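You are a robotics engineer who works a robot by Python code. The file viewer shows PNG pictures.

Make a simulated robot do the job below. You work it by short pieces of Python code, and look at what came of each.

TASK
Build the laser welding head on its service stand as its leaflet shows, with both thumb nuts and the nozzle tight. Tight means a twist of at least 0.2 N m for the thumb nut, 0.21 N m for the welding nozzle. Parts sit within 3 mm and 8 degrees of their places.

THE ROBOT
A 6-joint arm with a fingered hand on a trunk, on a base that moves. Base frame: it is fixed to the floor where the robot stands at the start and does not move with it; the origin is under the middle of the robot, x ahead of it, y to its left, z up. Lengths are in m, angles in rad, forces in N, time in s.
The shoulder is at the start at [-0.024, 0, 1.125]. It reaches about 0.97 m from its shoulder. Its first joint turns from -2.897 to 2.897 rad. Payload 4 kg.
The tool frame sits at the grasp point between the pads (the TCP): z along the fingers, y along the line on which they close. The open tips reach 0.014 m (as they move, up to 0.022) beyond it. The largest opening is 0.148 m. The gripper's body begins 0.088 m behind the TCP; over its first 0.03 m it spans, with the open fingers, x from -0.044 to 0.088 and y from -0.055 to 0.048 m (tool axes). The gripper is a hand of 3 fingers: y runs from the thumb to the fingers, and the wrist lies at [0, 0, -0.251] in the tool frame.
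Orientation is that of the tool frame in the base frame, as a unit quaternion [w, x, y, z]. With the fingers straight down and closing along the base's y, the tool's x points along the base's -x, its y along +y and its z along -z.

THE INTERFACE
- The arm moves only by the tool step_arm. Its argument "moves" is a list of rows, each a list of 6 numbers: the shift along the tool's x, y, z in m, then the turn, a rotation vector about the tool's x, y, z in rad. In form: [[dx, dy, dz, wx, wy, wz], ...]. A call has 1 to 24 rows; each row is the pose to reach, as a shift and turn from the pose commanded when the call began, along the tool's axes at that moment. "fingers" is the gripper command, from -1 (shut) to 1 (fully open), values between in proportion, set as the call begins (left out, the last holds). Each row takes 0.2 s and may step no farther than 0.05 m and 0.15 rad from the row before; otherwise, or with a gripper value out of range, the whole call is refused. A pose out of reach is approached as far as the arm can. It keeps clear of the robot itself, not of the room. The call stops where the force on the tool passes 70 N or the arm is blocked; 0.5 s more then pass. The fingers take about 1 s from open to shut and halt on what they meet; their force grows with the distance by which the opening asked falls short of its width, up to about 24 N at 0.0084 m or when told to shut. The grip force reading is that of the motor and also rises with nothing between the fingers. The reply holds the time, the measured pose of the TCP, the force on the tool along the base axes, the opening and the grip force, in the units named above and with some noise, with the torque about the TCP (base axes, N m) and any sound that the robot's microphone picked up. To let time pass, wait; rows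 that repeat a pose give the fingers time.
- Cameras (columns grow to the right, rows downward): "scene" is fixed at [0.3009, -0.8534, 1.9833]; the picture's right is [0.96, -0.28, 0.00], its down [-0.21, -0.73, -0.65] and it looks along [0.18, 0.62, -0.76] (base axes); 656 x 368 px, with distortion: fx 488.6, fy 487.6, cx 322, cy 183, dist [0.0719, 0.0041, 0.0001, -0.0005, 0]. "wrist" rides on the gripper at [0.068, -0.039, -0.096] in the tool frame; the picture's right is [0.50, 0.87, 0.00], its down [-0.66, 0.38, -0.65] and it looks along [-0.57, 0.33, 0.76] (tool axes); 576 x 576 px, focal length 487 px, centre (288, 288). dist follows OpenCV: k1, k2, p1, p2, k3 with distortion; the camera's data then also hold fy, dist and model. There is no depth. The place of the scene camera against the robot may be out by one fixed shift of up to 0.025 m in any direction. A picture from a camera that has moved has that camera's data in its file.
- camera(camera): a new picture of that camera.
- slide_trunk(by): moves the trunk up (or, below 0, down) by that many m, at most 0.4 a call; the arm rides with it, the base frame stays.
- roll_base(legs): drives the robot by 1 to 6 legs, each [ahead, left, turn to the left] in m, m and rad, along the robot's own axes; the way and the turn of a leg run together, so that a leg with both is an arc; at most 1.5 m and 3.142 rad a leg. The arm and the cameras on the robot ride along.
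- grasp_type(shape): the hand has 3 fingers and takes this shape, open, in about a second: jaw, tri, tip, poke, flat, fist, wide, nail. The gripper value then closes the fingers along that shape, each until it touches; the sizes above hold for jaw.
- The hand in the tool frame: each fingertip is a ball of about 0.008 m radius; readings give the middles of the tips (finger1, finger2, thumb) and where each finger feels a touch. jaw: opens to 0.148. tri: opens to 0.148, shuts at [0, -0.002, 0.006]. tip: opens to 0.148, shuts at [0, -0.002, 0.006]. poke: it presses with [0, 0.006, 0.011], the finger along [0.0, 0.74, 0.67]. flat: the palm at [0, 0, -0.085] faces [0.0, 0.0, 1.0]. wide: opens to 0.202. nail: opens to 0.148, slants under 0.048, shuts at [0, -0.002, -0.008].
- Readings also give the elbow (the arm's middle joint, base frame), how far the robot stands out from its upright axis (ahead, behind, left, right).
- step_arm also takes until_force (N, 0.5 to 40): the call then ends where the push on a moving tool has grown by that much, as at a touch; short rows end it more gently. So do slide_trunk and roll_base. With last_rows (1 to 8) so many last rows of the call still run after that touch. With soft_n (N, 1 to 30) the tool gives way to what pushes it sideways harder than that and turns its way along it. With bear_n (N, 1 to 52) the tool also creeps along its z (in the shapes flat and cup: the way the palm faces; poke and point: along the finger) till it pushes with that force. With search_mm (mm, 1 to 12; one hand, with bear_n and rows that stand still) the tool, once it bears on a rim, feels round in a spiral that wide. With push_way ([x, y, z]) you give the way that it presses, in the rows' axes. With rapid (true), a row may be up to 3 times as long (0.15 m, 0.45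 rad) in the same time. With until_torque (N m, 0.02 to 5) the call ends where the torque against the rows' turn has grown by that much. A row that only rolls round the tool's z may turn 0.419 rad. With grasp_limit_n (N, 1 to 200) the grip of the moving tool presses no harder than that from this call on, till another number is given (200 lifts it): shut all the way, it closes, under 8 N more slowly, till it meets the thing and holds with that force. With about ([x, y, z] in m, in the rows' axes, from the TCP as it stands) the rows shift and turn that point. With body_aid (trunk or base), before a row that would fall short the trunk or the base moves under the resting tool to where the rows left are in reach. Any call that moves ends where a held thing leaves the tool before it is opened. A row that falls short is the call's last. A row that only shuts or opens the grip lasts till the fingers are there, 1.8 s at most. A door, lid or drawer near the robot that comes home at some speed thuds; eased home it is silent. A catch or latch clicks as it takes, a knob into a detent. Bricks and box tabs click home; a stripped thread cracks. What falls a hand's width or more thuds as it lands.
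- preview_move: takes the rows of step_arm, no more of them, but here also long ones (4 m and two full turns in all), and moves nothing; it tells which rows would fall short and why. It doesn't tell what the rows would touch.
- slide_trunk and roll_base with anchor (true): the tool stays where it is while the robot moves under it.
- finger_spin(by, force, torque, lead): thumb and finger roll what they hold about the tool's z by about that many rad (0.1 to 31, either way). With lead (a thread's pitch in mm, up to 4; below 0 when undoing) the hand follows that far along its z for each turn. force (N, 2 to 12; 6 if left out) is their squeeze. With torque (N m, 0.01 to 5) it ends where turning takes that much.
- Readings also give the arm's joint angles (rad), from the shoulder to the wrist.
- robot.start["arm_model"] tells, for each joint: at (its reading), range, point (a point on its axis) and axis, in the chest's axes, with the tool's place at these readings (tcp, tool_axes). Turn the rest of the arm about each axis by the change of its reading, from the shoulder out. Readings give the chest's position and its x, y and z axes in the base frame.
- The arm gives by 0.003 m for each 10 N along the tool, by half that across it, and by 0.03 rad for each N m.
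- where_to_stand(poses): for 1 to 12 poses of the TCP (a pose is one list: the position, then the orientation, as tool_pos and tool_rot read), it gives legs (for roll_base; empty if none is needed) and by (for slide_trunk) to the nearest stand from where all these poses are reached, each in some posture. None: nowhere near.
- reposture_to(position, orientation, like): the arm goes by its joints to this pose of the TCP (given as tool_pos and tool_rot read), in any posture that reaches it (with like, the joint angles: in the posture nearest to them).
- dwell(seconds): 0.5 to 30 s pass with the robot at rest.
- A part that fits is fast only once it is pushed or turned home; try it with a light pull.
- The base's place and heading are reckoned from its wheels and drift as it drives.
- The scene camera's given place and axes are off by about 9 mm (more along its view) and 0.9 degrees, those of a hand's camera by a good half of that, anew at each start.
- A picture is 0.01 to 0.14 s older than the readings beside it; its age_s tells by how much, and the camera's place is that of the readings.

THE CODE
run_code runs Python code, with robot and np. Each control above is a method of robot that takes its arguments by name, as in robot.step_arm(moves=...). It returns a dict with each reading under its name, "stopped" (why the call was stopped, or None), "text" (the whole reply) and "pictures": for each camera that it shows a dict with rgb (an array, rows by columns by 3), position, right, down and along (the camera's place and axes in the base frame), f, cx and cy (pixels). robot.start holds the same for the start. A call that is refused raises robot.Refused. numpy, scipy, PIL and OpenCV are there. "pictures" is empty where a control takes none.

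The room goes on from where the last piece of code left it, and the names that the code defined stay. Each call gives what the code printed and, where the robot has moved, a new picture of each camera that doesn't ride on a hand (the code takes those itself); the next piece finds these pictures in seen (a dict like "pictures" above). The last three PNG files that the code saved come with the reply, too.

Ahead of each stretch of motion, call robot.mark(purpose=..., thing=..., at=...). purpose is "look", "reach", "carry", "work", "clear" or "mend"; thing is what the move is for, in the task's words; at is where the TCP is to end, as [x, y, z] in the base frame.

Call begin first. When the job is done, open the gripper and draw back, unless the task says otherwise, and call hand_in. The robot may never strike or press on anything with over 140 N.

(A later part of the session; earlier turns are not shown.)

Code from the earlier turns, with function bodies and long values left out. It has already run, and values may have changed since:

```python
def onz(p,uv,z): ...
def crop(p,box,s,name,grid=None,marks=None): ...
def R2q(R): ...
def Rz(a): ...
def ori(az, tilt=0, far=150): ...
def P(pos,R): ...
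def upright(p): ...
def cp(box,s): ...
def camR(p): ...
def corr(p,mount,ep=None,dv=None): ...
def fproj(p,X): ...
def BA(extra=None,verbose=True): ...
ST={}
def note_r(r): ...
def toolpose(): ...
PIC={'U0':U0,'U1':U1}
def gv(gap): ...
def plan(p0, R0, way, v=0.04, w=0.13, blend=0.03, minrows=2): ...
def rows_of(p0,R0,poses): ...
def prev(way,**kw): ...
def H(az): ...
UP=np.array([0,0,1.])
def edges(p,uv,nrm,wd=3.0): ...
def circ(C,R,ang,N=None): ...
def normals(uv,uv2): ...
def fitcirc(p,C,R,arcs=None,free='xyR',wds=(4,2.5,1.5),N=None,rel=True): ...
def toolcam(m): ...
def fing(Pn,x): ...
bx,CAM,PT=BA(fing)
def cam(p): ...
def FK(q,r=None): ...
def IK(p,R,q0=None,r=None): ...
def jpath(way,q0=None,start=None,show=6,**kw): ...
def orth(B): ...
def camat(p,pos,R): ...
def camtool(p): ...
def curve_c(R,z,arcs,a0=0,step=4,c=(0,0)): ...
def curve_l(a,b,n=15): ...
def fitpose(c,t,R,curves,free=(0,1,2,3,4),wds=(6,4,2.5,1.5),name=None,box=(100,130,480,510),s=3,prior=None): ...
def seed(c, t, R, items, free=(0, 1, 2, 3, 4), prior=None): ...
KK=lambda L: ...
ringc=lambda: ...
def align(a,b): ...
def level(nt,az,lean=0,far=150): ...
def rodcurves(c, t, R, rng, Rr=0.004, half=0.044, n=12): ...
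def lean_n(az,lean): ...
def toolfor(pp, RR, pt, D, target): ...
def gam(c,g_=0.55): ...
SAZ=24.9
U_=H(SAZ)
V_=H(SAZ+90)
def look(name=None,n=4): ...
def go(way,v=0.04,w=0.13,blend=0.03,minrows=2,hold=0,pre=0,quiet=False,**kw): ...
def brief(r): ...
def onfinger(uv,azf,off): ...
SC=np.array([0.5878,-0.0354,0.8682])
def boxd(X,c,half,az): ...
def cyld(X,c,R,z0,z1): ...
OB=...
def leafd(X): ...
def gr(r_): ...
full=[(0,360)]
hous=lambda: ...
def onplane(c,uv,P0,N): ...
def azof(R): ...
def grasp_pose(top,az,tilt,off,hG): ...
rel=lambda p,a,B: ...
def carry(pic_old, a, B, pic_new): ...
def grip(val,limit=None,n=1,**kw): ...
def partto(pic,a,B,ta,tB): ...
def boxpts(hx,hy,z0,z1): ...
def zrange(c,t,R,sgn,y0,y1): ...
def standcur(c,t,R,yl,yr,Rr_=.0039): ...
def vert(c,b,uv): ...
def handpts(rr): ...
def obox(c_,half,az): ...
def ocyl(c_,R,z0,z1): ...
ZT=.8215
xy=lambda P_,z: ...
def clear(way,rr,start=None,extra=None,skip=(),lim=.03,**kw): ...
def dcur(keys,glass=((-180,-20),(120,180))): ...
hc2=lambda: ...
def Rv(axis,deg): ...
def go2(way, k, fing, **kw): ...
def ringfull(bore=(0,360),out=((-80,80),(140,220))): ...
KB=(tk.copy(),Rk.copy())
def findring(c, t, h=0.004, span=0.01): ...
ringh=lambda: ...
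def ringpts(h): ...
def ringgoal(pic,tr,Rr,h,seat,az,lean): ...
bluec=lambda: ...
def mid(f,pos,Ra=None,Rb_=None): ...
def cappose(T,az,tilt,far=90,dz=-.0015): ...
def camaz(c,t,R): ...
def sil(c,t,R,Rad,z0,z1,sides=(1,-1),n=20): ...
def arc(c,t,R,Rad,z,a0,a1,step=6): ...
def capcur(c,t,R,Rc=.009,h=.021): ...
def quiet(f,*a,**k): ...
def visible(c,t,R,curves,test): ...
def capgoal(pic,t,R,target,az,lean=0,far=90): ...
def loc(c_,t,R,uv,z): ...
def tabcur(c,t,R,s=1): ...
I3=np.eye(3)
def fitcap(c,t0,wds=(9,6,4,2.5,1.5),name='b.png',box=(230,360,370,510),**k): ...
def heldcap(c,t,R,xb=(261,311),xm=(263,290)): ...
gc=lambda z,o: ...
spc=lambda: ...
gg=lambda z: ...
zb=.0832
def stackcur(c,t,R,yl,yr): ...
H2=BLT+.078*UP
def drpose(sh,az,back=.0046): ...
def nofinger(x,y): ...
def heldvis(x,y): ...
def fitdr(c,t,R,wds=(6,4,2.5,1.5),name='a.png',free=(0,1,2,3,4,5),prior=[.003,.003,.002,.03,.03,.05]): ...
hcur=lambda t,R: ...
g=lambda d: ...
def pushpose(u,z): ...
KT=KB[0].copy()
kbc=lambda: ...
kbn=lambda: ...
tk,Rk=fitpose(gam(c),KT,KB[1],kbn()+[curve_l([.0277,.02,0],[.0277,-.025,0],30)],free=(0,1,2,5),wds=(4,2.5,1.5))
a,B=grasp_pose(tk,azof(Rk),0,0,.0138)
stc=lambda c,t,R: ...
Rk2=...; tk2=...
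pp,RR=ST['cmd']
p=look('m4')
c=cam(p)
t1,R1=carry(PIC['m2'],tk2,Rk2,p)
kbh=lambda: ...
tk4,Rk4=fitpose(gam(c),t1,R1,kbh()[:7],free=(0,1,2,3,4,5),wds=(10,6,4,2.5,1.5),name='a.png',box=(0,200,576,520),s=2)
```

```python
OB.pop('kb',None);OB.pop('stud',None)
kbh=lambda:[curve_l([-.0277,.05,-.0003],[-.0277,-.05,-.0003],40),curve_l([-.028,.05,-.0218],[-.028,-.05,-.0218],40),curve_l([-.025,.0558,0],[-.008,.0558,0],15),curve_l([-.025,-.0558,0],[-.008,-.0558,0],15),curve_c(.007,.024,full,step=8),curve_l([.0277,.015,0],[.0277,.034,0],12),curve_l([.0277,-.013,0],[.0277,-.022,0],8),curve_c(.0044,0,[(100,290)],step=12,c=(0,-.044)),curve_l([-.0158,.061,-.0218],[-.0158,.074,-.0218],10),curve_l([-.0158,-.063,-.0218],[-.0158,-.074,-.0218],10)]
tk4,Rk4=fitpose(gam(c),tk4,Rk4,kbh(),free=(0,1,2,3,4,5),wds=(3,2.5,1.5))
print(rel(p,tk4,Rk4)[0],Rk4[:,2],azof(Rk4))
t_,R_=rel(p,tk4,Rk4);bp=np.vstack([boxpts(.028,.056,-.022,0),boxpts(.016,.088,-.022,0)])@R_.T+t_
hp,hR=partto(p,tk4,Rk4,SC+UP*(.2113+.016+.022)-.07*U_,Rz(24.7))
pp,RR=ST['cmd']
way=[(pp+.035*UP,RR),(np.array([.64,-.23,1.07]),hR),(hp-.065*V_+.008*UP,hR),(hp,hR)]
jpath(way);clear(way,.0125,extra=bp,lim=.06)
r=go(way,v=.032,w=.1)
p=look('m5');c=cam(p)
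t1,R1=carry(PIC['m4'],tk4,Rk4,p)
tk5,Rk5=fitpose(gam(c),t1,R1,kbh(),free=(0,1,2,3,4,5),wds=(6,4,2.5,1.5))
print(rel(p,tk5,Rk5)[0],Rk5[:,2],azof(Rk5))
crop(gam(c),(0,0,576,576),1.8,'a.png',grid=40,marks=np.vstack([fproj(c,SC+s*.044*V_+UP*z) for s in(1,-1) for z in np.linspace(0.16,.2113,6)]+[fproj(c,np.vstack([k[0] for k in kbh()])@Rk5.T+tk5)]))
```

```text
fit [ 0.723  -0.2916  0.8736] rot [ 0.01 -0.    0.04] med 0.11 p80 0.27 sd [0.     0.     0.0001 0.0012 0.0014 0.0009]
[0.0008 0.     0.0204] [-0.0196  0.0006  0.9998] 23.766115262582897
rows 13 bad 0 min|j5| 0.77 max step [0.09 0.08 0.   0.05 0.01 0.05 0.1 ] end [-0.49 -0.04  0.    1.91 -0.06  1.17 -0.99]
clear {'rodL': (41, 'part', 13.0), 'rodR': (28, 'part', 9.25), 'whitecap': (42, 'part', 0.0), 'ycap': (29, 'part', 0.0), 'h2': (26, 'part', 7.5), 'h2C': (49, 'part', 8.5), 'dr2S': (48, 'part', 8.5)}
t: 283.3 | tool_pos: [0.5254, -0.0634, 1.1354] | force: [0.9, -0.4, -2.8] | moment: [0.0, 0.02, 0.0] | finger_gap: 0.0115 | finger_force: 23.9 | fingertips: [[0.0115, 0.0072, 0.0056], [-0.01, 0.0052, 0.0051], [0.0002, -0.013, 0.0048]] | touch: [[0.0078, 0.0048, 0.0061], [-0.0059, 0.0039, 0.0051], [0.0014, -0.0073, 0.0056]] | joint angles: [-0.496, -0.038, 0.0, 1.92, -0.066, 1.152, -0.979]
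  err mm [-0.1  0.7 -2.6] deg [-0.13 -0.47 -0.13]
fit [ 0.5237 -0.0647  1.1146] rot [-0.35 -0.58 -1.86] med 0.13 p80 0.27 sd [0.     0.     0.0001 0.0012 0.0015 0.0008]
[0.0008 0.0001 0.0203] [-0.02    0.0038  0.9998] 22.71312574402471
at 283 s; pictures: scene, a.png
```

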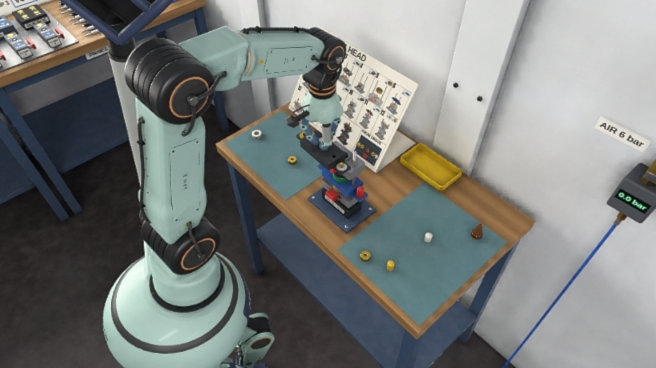

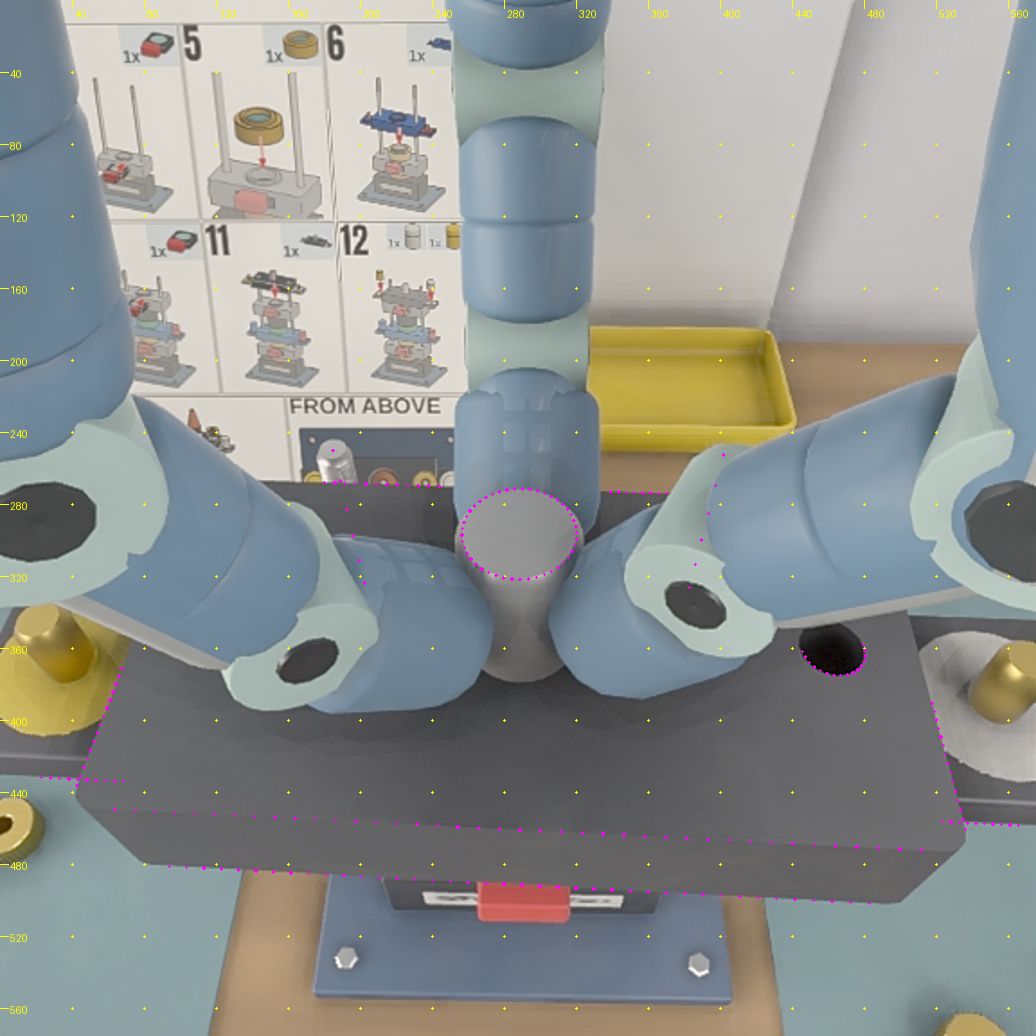

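```python
# bolts in the stand's frame, from the picture taken after the blue block (rods, housing and bolts all visible)
cb=cam(PIC['b6'])
tsb,Rsb=fitpose(gam(cb),SC,Rz(SAZ),standcur(cb,SC,Rz(SAZ),[(10,170)],[(10,165)])+[curve_l([-.028,.05,.015],[-.028,.02,.015],15),curve_l([-.028,-.05,.015],[-.028,-.02,.015],15),curve_l([-.0277,.05,.0428],[-.0277,-.05,.0428],30),curve_l([-.028,.05,zb-.022],[-.028,-.05,zb-.022],30)],free=(0,1,2,5),wds=(4,2.5,1.5))
print(tsb-SC,azof(Rsb))
crop(gam(cb),(120,400,480,470),3,'b.png',grid=10)
crop(gam(c),(165,235,205,275),16,'a.png',grid=5,marks=fproj(c,circ(SC+.044*V_+.2113*UP,.003,np.radians(np.arange(0,360,15)))))
crop(gam(c),(165,480,420,565),4,'c.png',grid=10)
```

```text
fit [ 0.5874 -0.0355  0.8689] rot [ 0.    0.   -0.05] med 0.13 p80 0.29 sd [0.0001 0.     0.0001 0.0017]
[-0.0004 -0.0001  0.0007] 24.848112169114422
at 283 s; pictures: b.png, a.png, c.png
```

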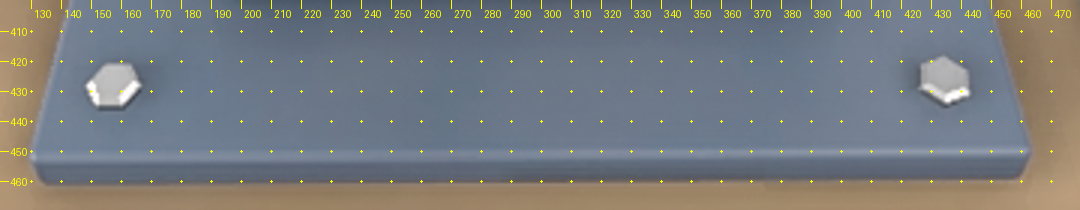

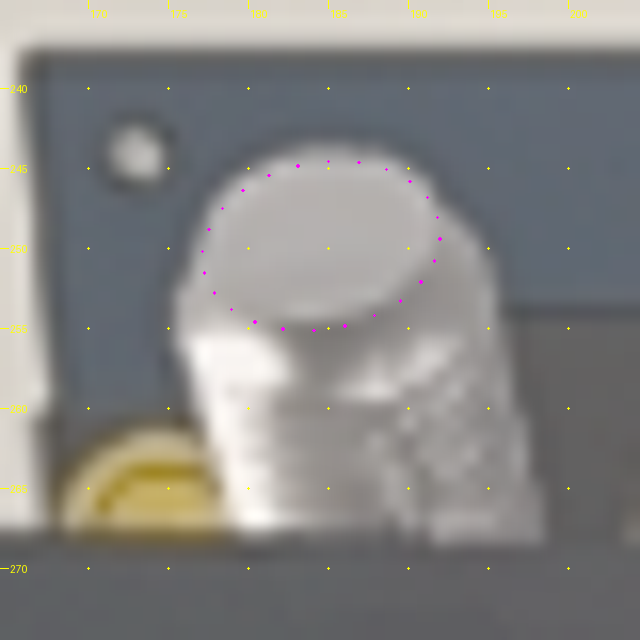

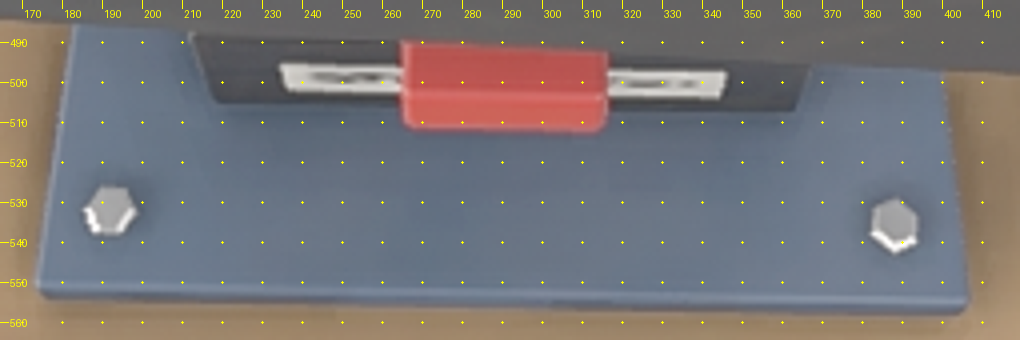

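```python
bl=[Rsb.T@(onz(cb,q,tsb[2]-.0365)-tsb) for q in[(157.3,426.5),(434.5,424.8)]];print(bl)
K1=cp((165,235,205,275),16);K2=cp((165,480,420,565),4)
it=[('p',[0,.044,.2113],K1(321,233))]*3+[('p',bl[0],K2(111,206)),('p',bl[1],K2(895,219))]
ts,Rs=seed(c,SC,Rz(SAZ),it,free=(0,1,2,3,4,5),prior=[.003,.003,.003,.002,.002,.01])
tips=ts+Rs@[0,0,.2113];print(tips,azof(Rs),Rs[:,2])
ts_,Rs_=fitpose(gam(c),ts,Rs,[curve_l([-.0585,.075,-.0467],[-.0585,-.075,-.0467],50)],free=(0,5),wds=(4,2.5,1.5));print(azof(Rs_))
```

```text
[array([-0.0471,  0.0719, -0.0365]), array([-0.0471, -0.0721, -0.0365])]
seed rms 0.06
[ 0.588  -0.0353  1.0798] 24.94851986889643 [ 0.0005 -0.0003  1.    ]
fit [ 0.5871 -0.0353  0.8685] rot [0.   0.   0.03] med 0.12 p80 0.21 sd [0.0001 0.0014]
24.974629471655494
at 283 s; pictures: none, as the robot has not moved
```

```python
Bst=Rz(24.95)
g=lambda z,B_=Bst:partto(p,tk5,Rk5,np.array([tips[0],tips[1],z]),B_)
G_last=g(tips[2]+.022+.006,Rz(25.6))
r=go([g(tips[2]+.022+.014,Rz(25.6)),G_last],v=.02,w=.05,blend=.01)
cmd=ST['cmd']
p6=look('m6');c=cam(p6)
t1,R1=carry(PIC['m5'],tk5,Rk5,p6)
tk6,Rk6=fitpose(gam(c),t1,R1,kbh(),free=(0,1,2,3,4,5),wds=(6,4,2.5,1.5))
t_,R_=rel(p6,tk6,Rk6);print(t_)
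# in the frame of the last picture, by the commanded pose
tq,Rq=cmd[0]+cmd[1]@t_,cmd[1]@R_;print(tq-tips,Rq[:,2],azof(Rq))
crop(gam(c),(0,0,576,576),1.8,'a.png',grid=40,marks=fproj(c,np.vstack([k[0] for k in kbh()])@Rk6.T+tk6))
```

```text
t: 284.9 | tool_pos: [0.5884, -0.0353, 1.1283] | force: [-0.1, -0.4, -4.0] | moment: [0.0, -0.05, 0.01] | finger_gap: 0.0121 | finger_force: 24.5 | fingertips: [[0.0115, 0.0072, 0.0056], [-0.01, 0.0052, 0.0051], [0.0, -0.0121, 0.005]] | touch: [[0.0081, 0.005, 0.0061], [-0.006, 0.0024, 0.0052], [0.0011, -0.0079, 0.0048]] | joint angles: [-0.476, 0.161, 0.0, 1.681, -0.049, 1.213, -1.063]
  err mm [ 0.3 -0.6  0.3] deg [0.01 0.21 0.4 ]
fit [ 0.5887 -0.0362  1.1086] rot [-0.37  0.11  0.05] med 0.12 p80 0.25 sd [0.     0.     0.0001 0.0013 0.0015 0.0008]
[0.0008 0.0001 0.0202]
[-0.      0.      0.0281] [-0.0011  0.0066  1.    ] 25.64718804756896
at 285 s; pictures: scene, a.png
```

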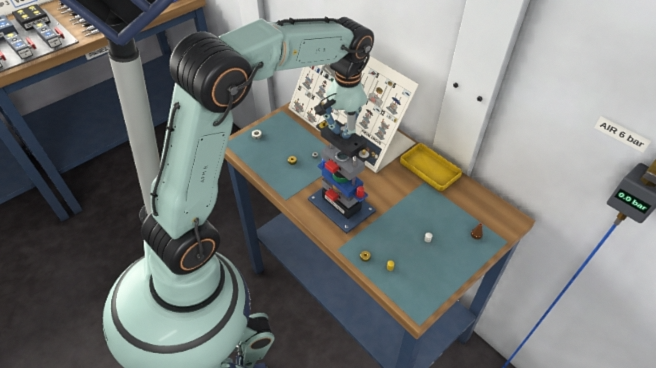

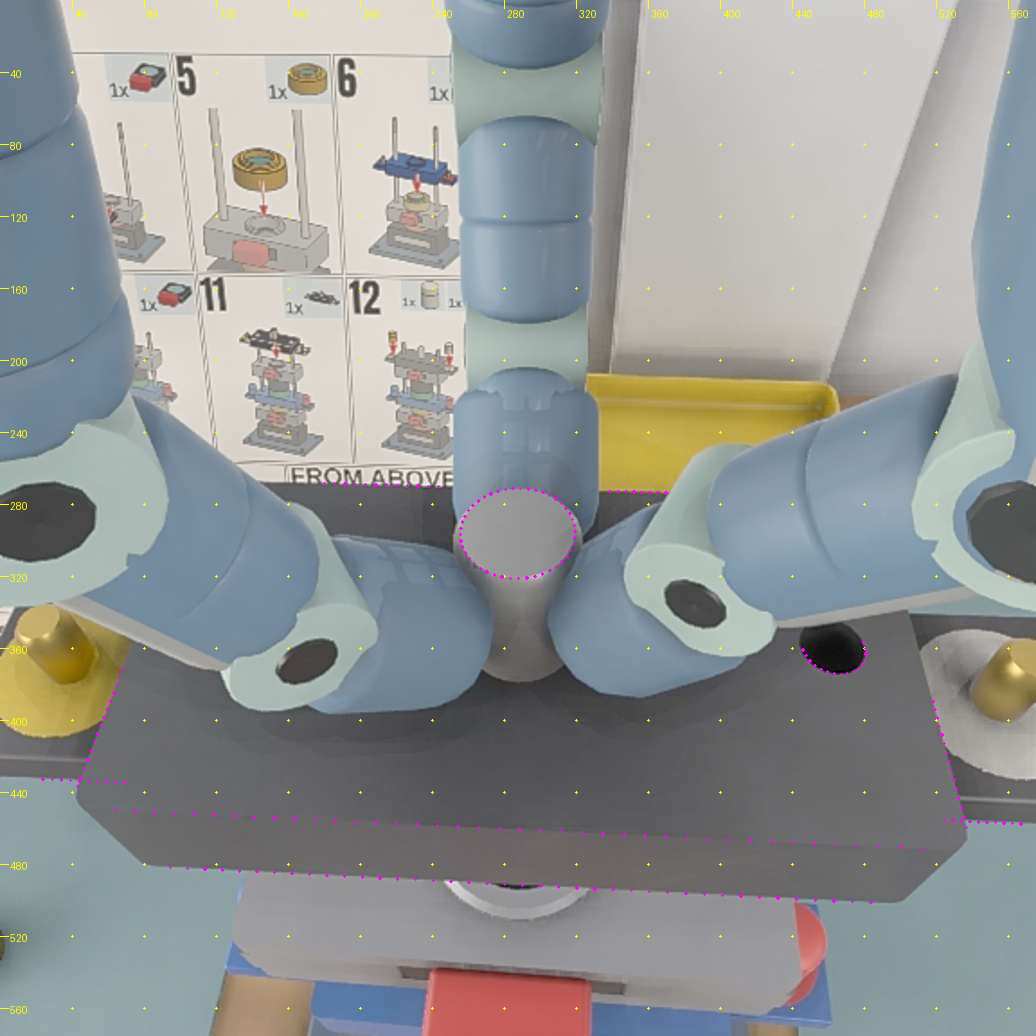

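```python
cur=[curve_c(.02,.0025,[(135,225)],step=3),curve_l([-.0277,.05,-.0003],[-.0277,-.05,-.0003],40),curve_l([-.026,.0558,0],[-.012,.0558,0],10),curve_l([-.026,-.0558,0],[-.014,-.0558,0],10)]
Hq,Rq_=fitpose(gam(c),H2,Rz(24.7),cur,free=(0,1,2,5),wds=(4,2.5,1.5),prior=[.003,.003,.001,1,1,.02],name='a.png',box=(100,460,480,576),s=3)
print('block bottom vs housing',(Rq_.T@(tk6-.022*Rk6[:,2]-Hq)*1000).round(1),azof(Rk6),azof(Rq_))
```

```text
fit [ 0.5877 -0.0355  1.0307] rot [0.   0.   0.46] med 0.1 p80 0.29 sd [0.0001 0.0001 0.0002 0.0051]
block bottom vs housing [ 0.6 -1.2 56. ] 26.050030838041117 25.1640406681215
at 285 s; pictures: a.png
```

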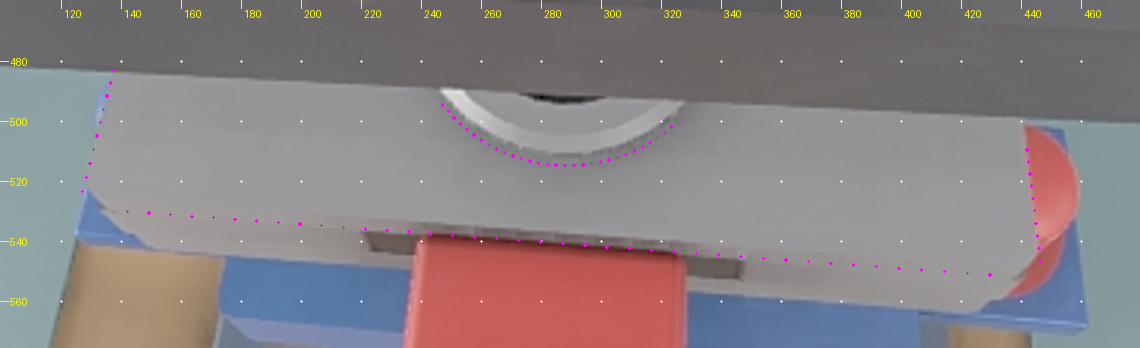

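```python
K=cp((100,460,480,576),3)
Hq,Rq_=seed(c,H2,Rz(25),[(.02,.0025,[K(*q) for q in[(448,103),(500,141),(560,152),(620,144),(680,108)]]),('l',[-.028,.0556,0],[0,.0556,0],[K(113,70),K(88,185)]),('l',[-.028,-.0556,0],[0,-.0556,0],[K(1025,130),K(1037,235)])],free=(0,1,2),prior=[.003,.003,.002,1,1,1])
Hq,Rq_=fitpose(gam(c),Hq,Rq_,cur+[curve_l([-.028,.02,-.007],[-.028,.017,-.007],5),curve_l([-.028,-.0175,-.007],[-.028,-.022,-.007],5)],free=(0,1,2,5),wds=(2,1.5),prior=[.003,.003,.002,1,1,.02],name='a.png',box=(100,460,480,576),s=3)
print('block bottom vs housing',(Rq_.T@(tk6-.022*Rk6[:,2]-Hq)*1000).round(1),azof(Rk6),azof(Rq_))
```

```text
seed rms 0.49
fit [ 0.5887 -0.0348  1.0312] rot [0.   0.   0.09] med 0.1 p80 0.28 sd [0.0001 0.0001 0.0004 0.0028]
block bottom vs housing [-0.7 -1.3 55.4] 26.050030838041117 25.08727899588614
at 285 s; pictures: a.png
```

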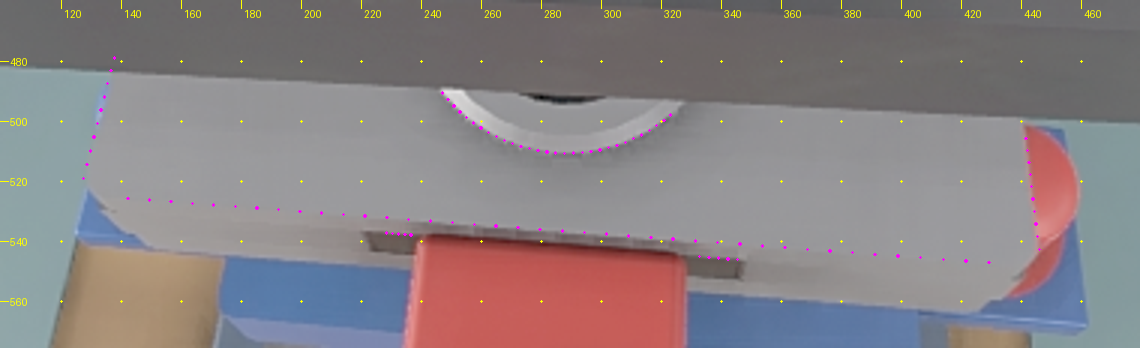

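```python
p=p6
cb_=tk6-.022*Rk6[:,2]+.0005*V_+.00015*U_
g=lambda z:partto(p,tk6,Rk6,np.array([cb_[0],cb_[1],z]),Rz(25.25))
r=go([g(tk6[2]-.002),g(tk6[2]-.018)],v=.003,blend=.001,until_force=4)
print(r['stopped'])
if not r['stopped']:
    r=go([g(Hq[2]+.022-.004)],v=.006,until_force=8)
p7=look('m7');c=cam(p7)
t1,R1=carry(PIC['m6'],tk6,Rk6,p7);print(t1-SC,R1[:,2])
crop(gam(c),(0,0,576,576),1.8,'a.png',grid=40)
```

```text
t: 287.0 | tool_pos: [0.5892, -0.0343, 1.1113] | force: [0.7, 0.3, -3.3] | moment: [-0.01, -0.01, 0.01] | finger_gap: 0.0118 | finger_force: 23.8 | fingertips: [[0.0115, 0.0072, 0.0056], [-0.01, 0.0063, 0.0048], [0.0, -0.0121, 0.005]] | touch: [[0.0074, 0.0053, 0.0059], [-0.0044, 0.0035, 0.0046], [0.0013, -0.0082, 0.0051]] | joint angles: [-0.473, 0.171, 0.0, 1.719, -0.045, 1.159, -1.051]
  err mm [-0.8  1.2  0.1] deg [-0.04  0.05 -0.14]
None
t: 289.7 | tool_pos: [0.589, -0.0345, 1.0725] | force: [0.7, -0.1, -2.4] | moment: [0.01, 0.0, 0.03] | finger_gap: 0.0119 | finger_force: 24.2 | fingertips: [[0.0107, 0.0052, 0.0051], [-0.0086, 0.0038, 0.0036], [0.0007, -0.0114, 0.0035]] | touch: [[0.0078, 0.0045, 0.0049], [-0.0044, 0.004, 0.0039], [0.0014, -0.0081, 0.0036]] | joint angles: [-0.468, 0.211, 0.0, 1.78, -0.045, 1.058, -1.052] | stopped in row 9: the force on the tool changed by as much as was asked; the commanded pose now lies on the row's line, as far along as the tool got
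  err mm [-0.7  1.1  2.3] deg [-0.14  0.08 -0.13]
[-0.0006 -0.0002  0.1827] [0.0014 0.0024 1.    ]
at 290 s; pictures: scene, a.png
```

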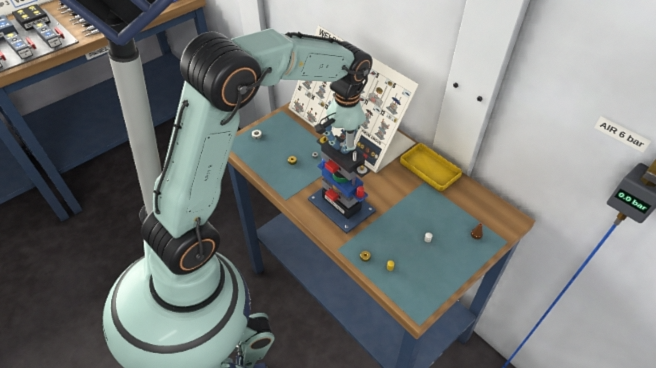

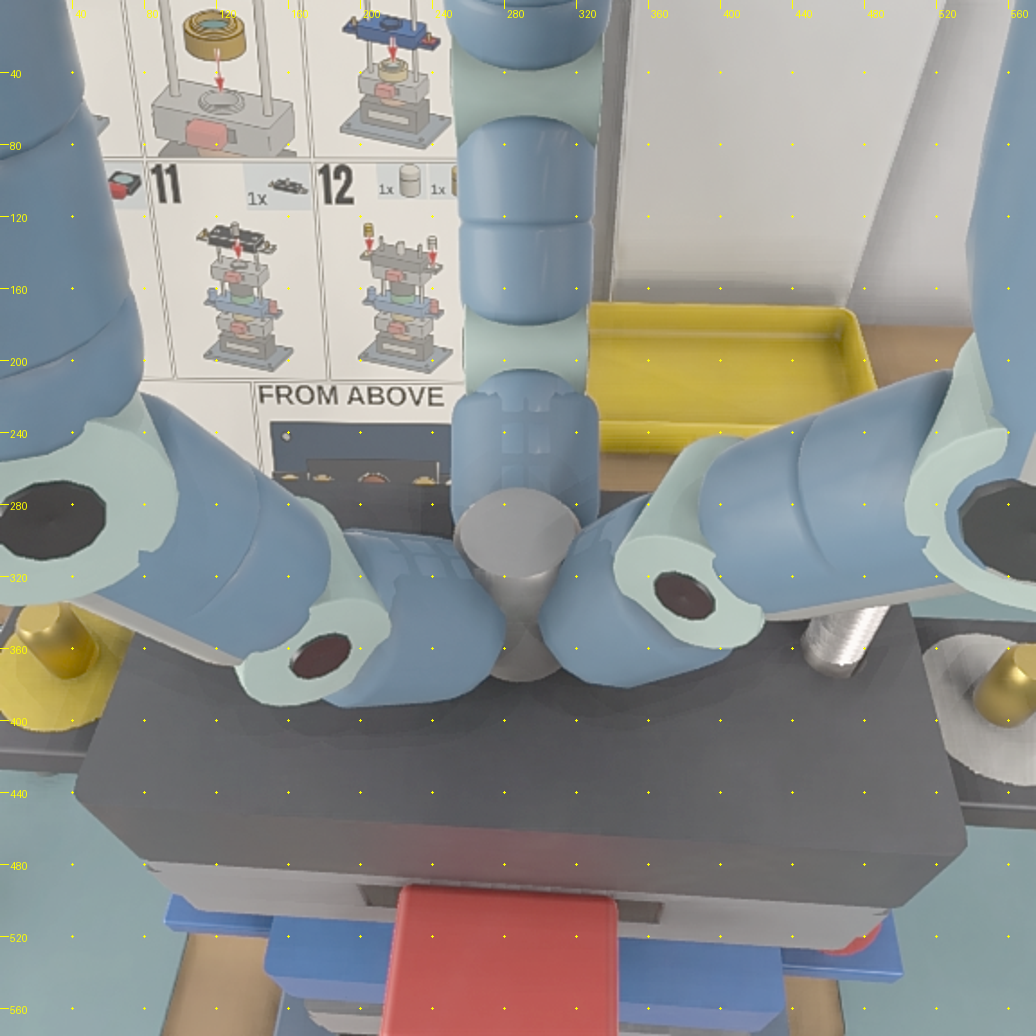

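```python
KBT=H2+.022*UP
OB['kbS']=obox(KBT-.011*UP,(.028,.0556,.011),SAZ);OB['kbT']=obox(KBT-.018*UP,(.016,.087,.004),SAZ);OB['studS']=ocyl(KBT,.008,KBT[2],KBT[2]+.024)
p0,R0=ST['cmd']
yc=PT['ycap'].copy()
a,B=cappose(yc,SAZ-90,0,far=210,dz=-.0035);hv=a+.048*UP
w1=[(p0+.03*UP,R0),(p0+.045*UP-.03*U_-.02*V_,R0)]
w2=[(p0+.035*UP-.06*U_-.12*V_,mid(.4,p0,R0,B)[1]),(hv+.05*UP+.02*V_,B),(hv,B)]
jpath(w1+w2);clear(w1+w2,.026,lim=.04);clear([(a,B)],.026,start=(hv,B),lim=.04)
YL=KBT+.072*V_-.014*UP;WR=KBT-.072*V_-.014*UP
f=cappose(YL+.022*UP,SAZ-90,0,far=210,dz=-.0035);clear([],.0145,start=f);clear([],.02,start=(f[0]+.002*UP,f[1]))
robot.mark(purpose='clear',thing='black block',at=w1[-1][0].tolist())
r=grip(gr(.026),limit=200)
r=go(w1,v=.022,blend=.008)
pq=look('m8')
robot.mark(purpose='reach',thing='yellow cap',at=a.tolist())
r=go(w2,v=.04,w=.13)
p=look('y1');c=cam(p)
crop(gam(cam(pq)),(0,0,576,576),1.6,'b.png',grid=40)
crop(gam(c),(0,0,576,576),1.6,'a.png',grid=40,marks=fproj(c,circ(yc,.009,np.radians(np.arange(0,360,20)))))
```

```text
rows 13 bad 0 min|j5| 0.61 max step [0.09 0.08 0.   0.05 0.01 0.08 0.03] end [ 0.08  0.49  0.    1.91  0.02  0.61 -1.06]
clear {'rodL': (9, 'f10', 0.0), 'rodR': (5, 'th0', 0.0), 'ycap': (39, 'f10', 13.0), 'h2': (27, 'f20', 0.0), 'h2C': (24, 'f20', 0.0), 'dr2S': (34, 'f10', 0.0), 'kbS': (5, 'f20', 0.0), 'kbT': (19, 'th0', 0.0), 'studS': (9, 'f20', 1.25)}
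clear {'ycap': (7, 'f10', 2.0), 'nut2': (24, 'f10', 2.0)}
clear {'rodL': (10, 'th0', 0.0), 'h2': (19, 'th0', 0.0), 'kbS': (0, 'th0', 0.0), 'kbT': (10, 'f10', 0.0)}
clear {'rodL': (11, 'th0', 0.0), 'h2': (21, 'th0', 0.0), 'kbS': (0, 'th0', 0.0), 'kbT': (13, 'th0', 0.0)}
t: 290.9 | tool_pos: [0.5895, -0.0351, 1.071] | force: [0.8, 0.2, 0.7] | mean force: [0.31, -0.18, -0.05] | moment: [-0.03, 0.04, -0.01] | finger_gap: 0.0353 | finger_force: 0.0 | fingertips: [[0.0232, 0.0129, 0.006], [-0.022, 0.0135, 0.0057], [0.0, -0.0264, 0.0062]] | joint angles: [-0.468, 0.209, 0.0, 1.784, -0.047, 1.056, -1.051]
t: 292.3 | tool_pos: [0.57, -0.0665, 1.1158] | force: [-0.4, -0.3, -0.2] | moment: [0.0, 0.02, -0.03] | finger_gap: 0.0349 | finger_force: 0.0 | fingertips: [[0.0232, 0.0129, 0.006], [-0.023, 0.0134, 0.0055], [0.0, -0.0264, 0.0062]] | joint angles: [-0.428, 0.089, 0.0, 1.813, -0.04, 1.143, -1.098]
  err mm [ 0.3  0.6 -0.9] deg [ 0.15 -0.1   0.05]
t: 294.9 | tool_pos: [0.6467, -0.2765, 0.8965] | force: [-0.6, -0.1, -0.1] | moment: [0.02, 0.0, -0.03] | finger_gap: 0.0349 | finger_force: 0.0 | fingertips: [[0.0232, 0.0129, 0.006], [-0.023, 0.0134, 0.0055], [0.0, -0.0264, 0.0062]] | joint angles: [0.084, 0.489, 0.0, 1.906, 0.024, 0.614, -1.058]
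  err mm [ 0.9 -1.   2.5] deg [ 0.17  0.07 -0.34]
at 295 s; pictures: scene, b.png, a.png
```

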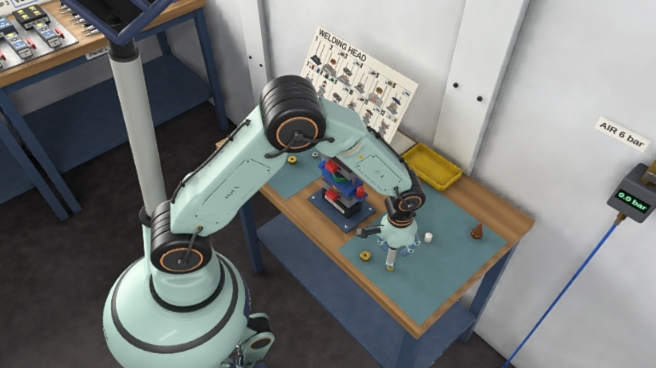

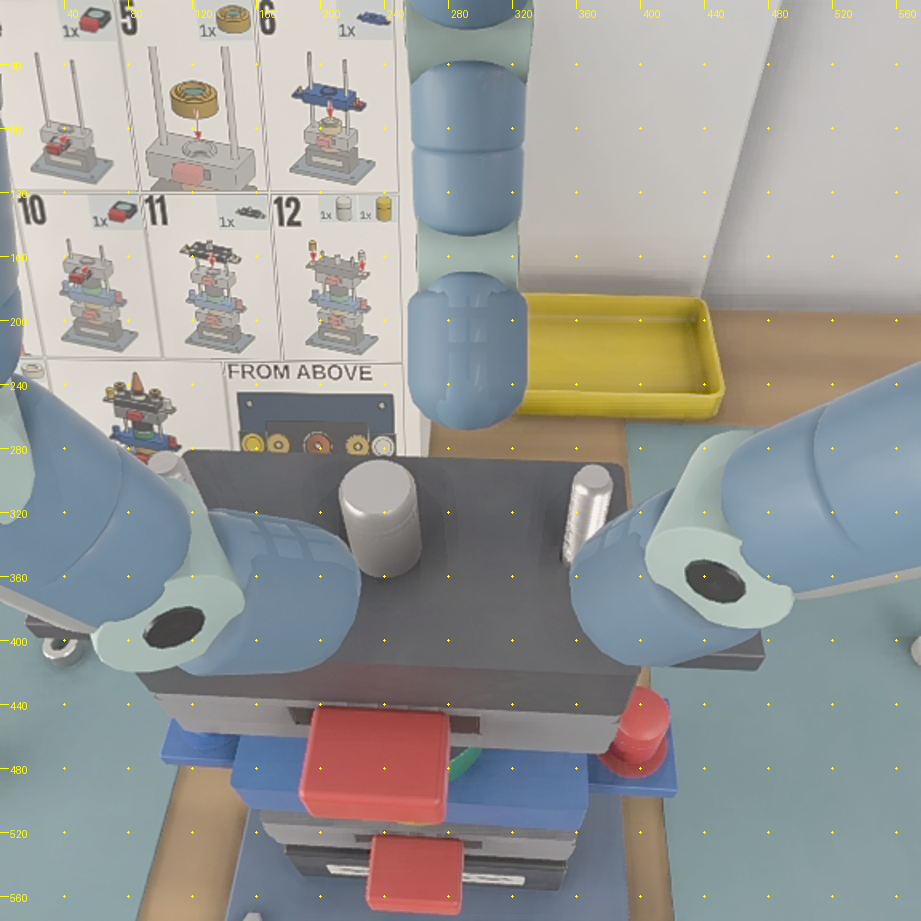

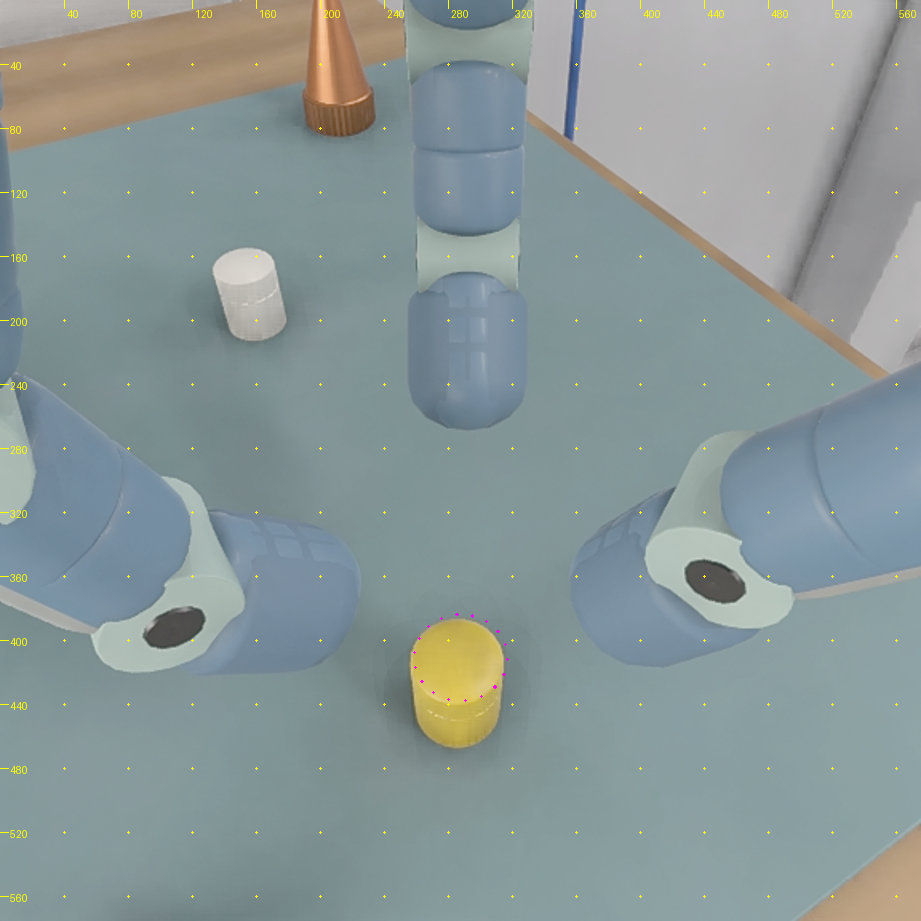

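```python
capB=fitcap(c,xy(yc,ZT),box=(220,360,350,490))
assert abs(capB[2]-ZT)<.003
T=capB+.022*UP
a,B=cappose(T,SAZ-90,0,far=210,dz=-.0035)
r=go([(a+.02*UP,B),(a,B)],v=.014,blend=.01)
p=look('y2');c=cam(p)
t2,_=fitpose(c,capB,I3,capcur(c,capB,I3,.009,.022),free=(0,1,2),name='a.png',box=(160,200,440,440),s=3)
print(rel(p,t2+.022*UP,I3)[0], B.T@(T-a))
```

```text
fit [ 0.6449 -0.275   0.8215] rot [0. 0. 0.] med 0.1 p80 0.19 sd [0. 0.]
fit [ 0.6448 -0.275   0.8216] rot [0. 0. 0.] med 0.09 p80 0.2 sd [0.0002 0.     0.0003]
t: 296.4 | tool_pos: [0.6459, -0.2745, 0.8455] | force: [0.8, -0.3, -0.5] | moment: [0.01, 0.03, 0.01] | finger_gap: 0.0349 | finger_force: 0.1 | fingertips: [[0.0232, 0.0129, 0.006], [-0.023, 0.0134, 0.0055], [0.0, -0.0264, 0.0062]] | joint angles: [0.079, 0.593, 0.0, 1.908, 0.026, 0.508, -1.065]
  err mm [ 1.2  0.2 -0.3] deg [0.09 0.08 0.21]
fit [ 0.6455 -0.2749  0.8215] rot [0. 0. 0.] med 0.12 p80 0.24 sd [0.0001 0.     0.0002]
[-0.     -0.0002  0.0022] [0.     0.     0.0025]
at 296 s; pictures: scene, b.png, a.png
```

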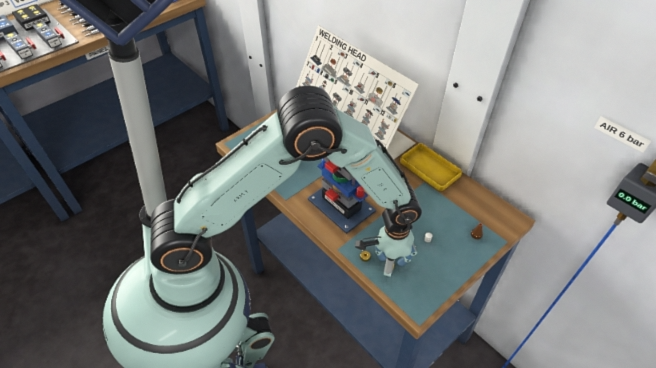

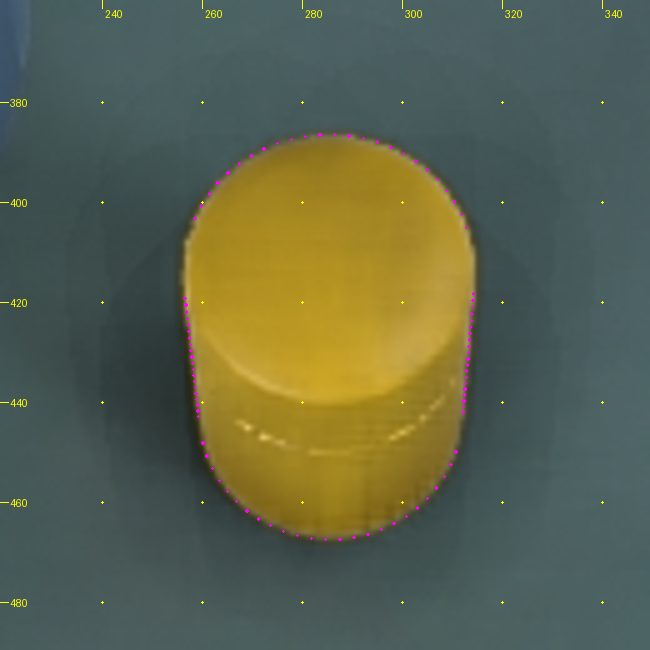

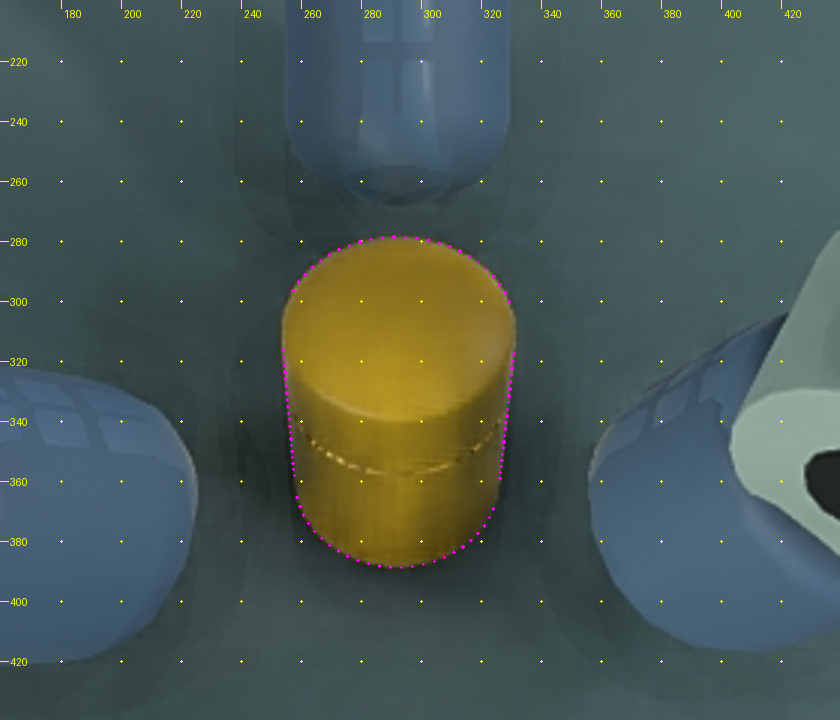

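```python
r=grip(-1,limit=7)
p=look('y3');c=cam(p)
assert r['finger_force']>3 and all(t is not None for t in r['touch'])
def fitheld(c,t,R,wds=(8,5,3,1.5),name='b.png'):
    for k in range(2):
        x0=fproj(c,t+R@[0,0,.003])[0][0]
        t,R=fitpose(gam(c),t,R,heldcap(c,t,R,xb=(x0-21,x0+21),xm=(x0-13,x0+13)),free=(0,1,2,3,4),wds=wds if k==0 else (2.5,1.5),name=name,box=(210,250,370,410),s=5,prior=[.003,.003,.001,.05,.05,.05])
    return t,R
t3,R3=fitheld(c,t2,I3);print(rel(p,t3,R3)[0],R3[:,2])
OB.pop('ycap',None)
t_,R_=rel(p,t3,R3);cpts=np.array([[.009*np.cos(k),.009*np.sin(k),z] for k in np.linspace(0,6.28,12) for z in(0,.022)])@R_.T+t_
hv=capgoal(p,t3,R3,YL+.038*UP+.002*V_,SAZ-90,far=210);B=hv[1]
pp,RR=ST['cmd']
way=[(pp+.05*UP,RR),(SC-.05*U_-.13*V_+.225*UP,B),(SC-.045*U_-.0*V_+.25*UP,B),(hv[0]-.02*U_+.008*UP,B),hv]
jpath(way);clear(way,.0145,extra=cpts,lim=.04)
```

```text
t: 297.7 | tool_pos: [0.6458, -0.2744, 0.8457] | force: [-0.1, 0.2, 0.3] | mean force: [-0.14, -0.2, 0.15] | moment: [0.02, -0.02, 0.02] | finger_gap: 0.0117 | finger_force: 4.4 | fingertips: [[0.0128, 0.008, 0.0059], [-0.0139, 0.0076, 0.0065], [0.0002, -0.0129, 0.0063]] | touch: [[0.0086, 0.0051, 0.0065], [-0.008, 0.0049, 0.0066], [-0.0001, -0.0066, 0.0067]] | joint angles: [0.079, 0.593, 0.0, 1.909, 0.026, 0.506, -1.065]
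fit [ 0.6433 -0.2738  0.8294] rot [ -2.49 -10.32   0.  ] med 0.11 p80 0.25 sd [0.0001 0.0001 0.0002 0.0069 0.0041]
fit [ 0.6433 -0.2738  0.8295] rot [-0.03 -0.03  0.  ] med 0.09 p80 0.22 sd [0.0001 0.0001 0.0002 0.007  0.0039]
[ 0.0023 -0.0006  0.0165] [-0.1796  0.0438  0.9828]
rows 15 bad 0 min|j5| 0.51 max step [0.09 0.07 0.   0.05 0.01 0.11 0.09] end [-0.57  0.28  0.    1.63  0.07  1.25 -0.43]
clear {'rodL': (5, 'f20', 13.75), 'rodR': (28, 'f20', 10.5), 'nut2': (28, 'f10', 0.0), 'kbS': (24, 'f20', 15.0), 'kbT': (37, 'f20', 15.0), 'studS': (26, 'f20', 12.5)}
at 298 s; pictures: scene, b.png
```

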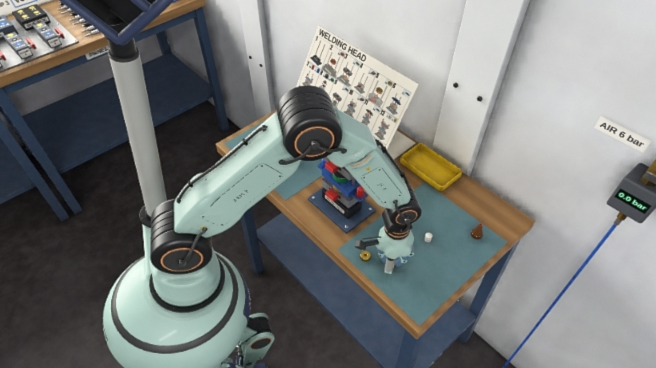

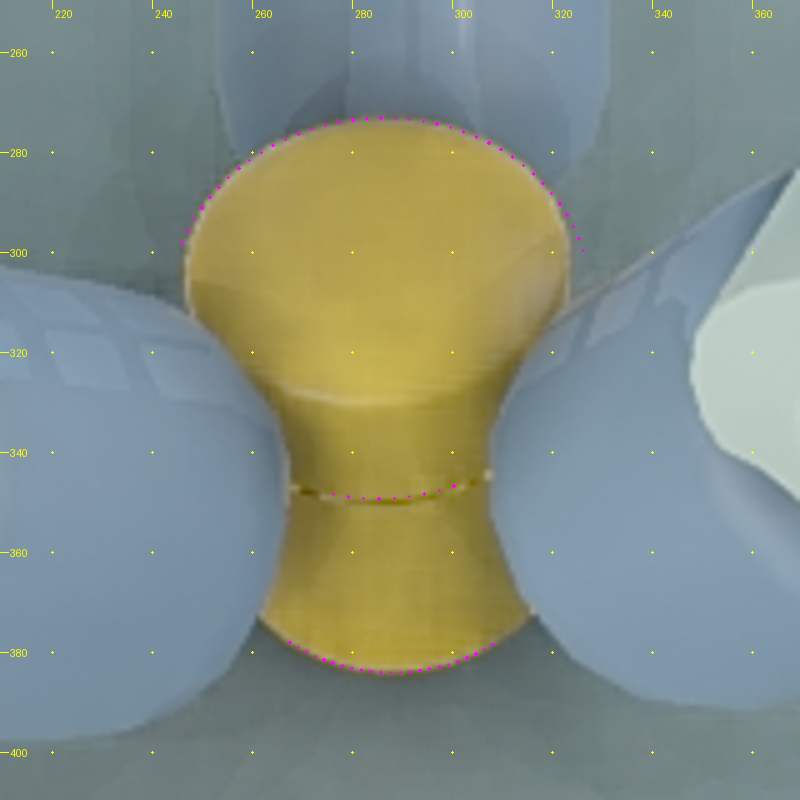

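```python
def fitheld(c,t,R,name='b.png',w0=(8,5,3)):
    x0=fproj(c,t+R@[0,0,.003])[0][0]
    t,R=fitpose(gam(c),t,R,heldcap(c,t,R,xb=(x0-19,x0+19),xm=(0,0)),free=(0,1,2,3,4),wds=w0,prior=[.003,.003,.0003,.02,.02,.05])
    x0=fproj(c,t+R@[0,0,.003])[0][0]
    return fitpose(gam(c),t,R,heldcap(c,t,R,xb=(x0-22,x0+22),xm=(x0-14,x0+12)),free=(0,1,2,3,4),wds=(3,2,1.5),name=name,box=(210,250,370,410),s=5,prior=[.003,.003,.001,.05,.05,.05])
t3,R3=fitheld(c,t2,I3);print(rel(p,t3,R3)[0],R3[:,2])
t_,R_=rel(p,t3,R3);cpts=np.array([[.009*np.cos(k),.009*np.sin(k),z] for k in np.linspace(0,6.28,12) for z in(0,.022)])@R_.T+t_
hv=capgoal(p,t3,R3,YL+.04*UP+.003*V_,SAZ-90,far=210);B=hv[1]
way=[(pp+.05*UP,RR),(SC-.05*U_-.13*V_+.225*UP,B),(SC-.05*U_-.0*V_+.255*UP,B),(hv[0]-.025*U_+.004*V_+.014*UP,B),hv]
jpath(way);clear(way,.0145,extra=cpts,lim=.04)
```

```text
fit [ 0.6466 -0.2742  0.8216] rot [-2.2   3.79  0.  ] med 0.06 p80 0.15 sd [0.0002 0.0002 0.0005 0.01   0.024 ]
fit [ 0.6465 -0.2742  0.8216] rot [-0.16 -0.08  0.  ] med 0.06 p80 0.1 sd [0.0001 0.0001 0.0002 0.0074 0.0058]
[-0.0006  0.0009  0.0243] [0.0647 0.0412 0.9971]
rows 15 bad 0 min|j5| 0.51 max step [0.1  0.09 0.   0.05 0.02 0.07 0.11] end [-0.66  0.13  0.    1.82 -0.1   1.01 -0.25]
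clear {'rodL': (17, 'f20', 15.0), 'rodR': (35, 'f20', 10.25), 'nut2': (28, 'f10', 0.0), 'kbS': (28, 'part', 15.0), 'studS': (34, 'part', 11.5)}
at 298 s; pictures: b.png
```

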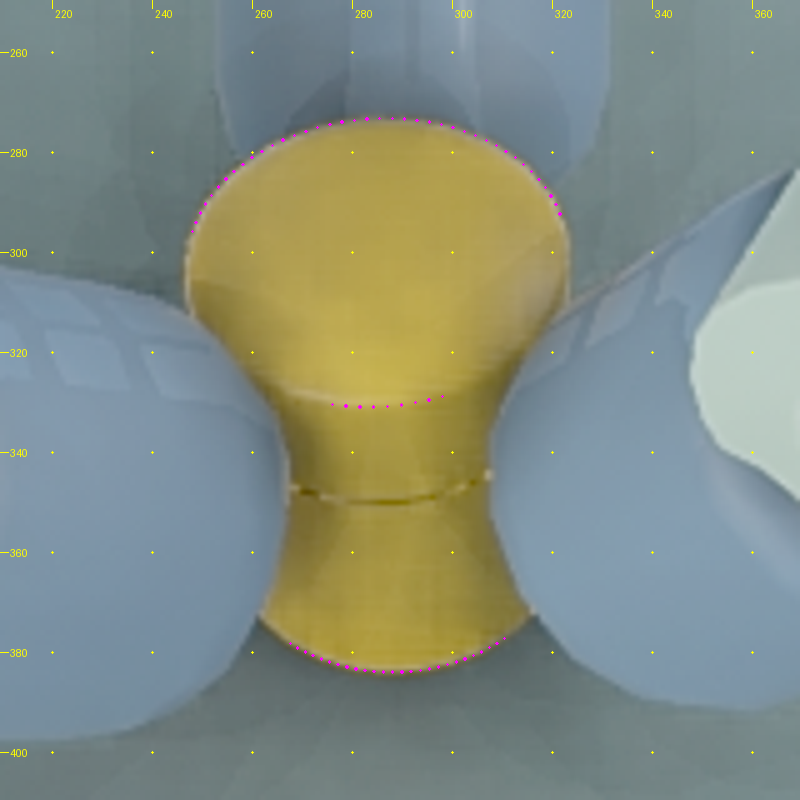

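```python
robot.mark(purpose='carry',thing='yellow cap',at=(hv[0]-.04*UP).tolist())
r=go(way,v=.04,w=.12)
p=look('y4');c=cam(p)
t1,R1=carry(PIC['y3'],t3,R3,p)
t5,R5=fitheld(c,t1,R1,w0=(4,3));print(rel(p,t5,R5)[0],R5[:,2])
crop(gam(c),(140,240,460,560),3.2,'a.png',grid=20,marks=np.vstack([fproj(c,circ(YL+z*UP,R_,np.radians(np.arange(0,360,20)))) for z,R_ in((0,.0038),(.013,.0028),(0,.0126))]))
```

```text
t: 301.2 | tool_pos: [0.551, 0.0332, 1.1002] | force: [0.2, 0.2, 0.7] | moment: [0.04, 0.03, -0.01] | finger_gap: 0.011 | finger_force: 4.5 | fingertips: [[0.0129, 0.0065, 0.0056], [-0.0139, 0.0076, 0.0065], [0.0002, -0.0129, 0.0063]] | touch: [[0.008, 0.0048, 0.0059], [-0.0091, 0.0046, 0.0054], [-0.0009, -0.0072, 0.007]] | joint angles: [-0.665, 0.136, 0.0, 1.819, -0.106, 1.009, -0.243]
  err mm [-2.4  1.8 -1.4] deg [-0.17  0.12 -0.11]
fit [0.5544 0.0344 1.0755] rot [ 0.63 -0.86  0.  ] med 0.11 p80 0.21 sd [0.0003 0.0001 0.0007 0.009  0.0309]
fit [0.5541 0.0344 1.0761] rot [-0.01 -1.59  0.  ] med 0.11 p80 0.18 sd [0.0001 0.0001 0.0002 0.0074 0.0061]
[-0.0014  0.0019  0.0242] [-0.0406 -0.0074  0.9991]
at 301 s; pictures: scene, b.png, a.png
```

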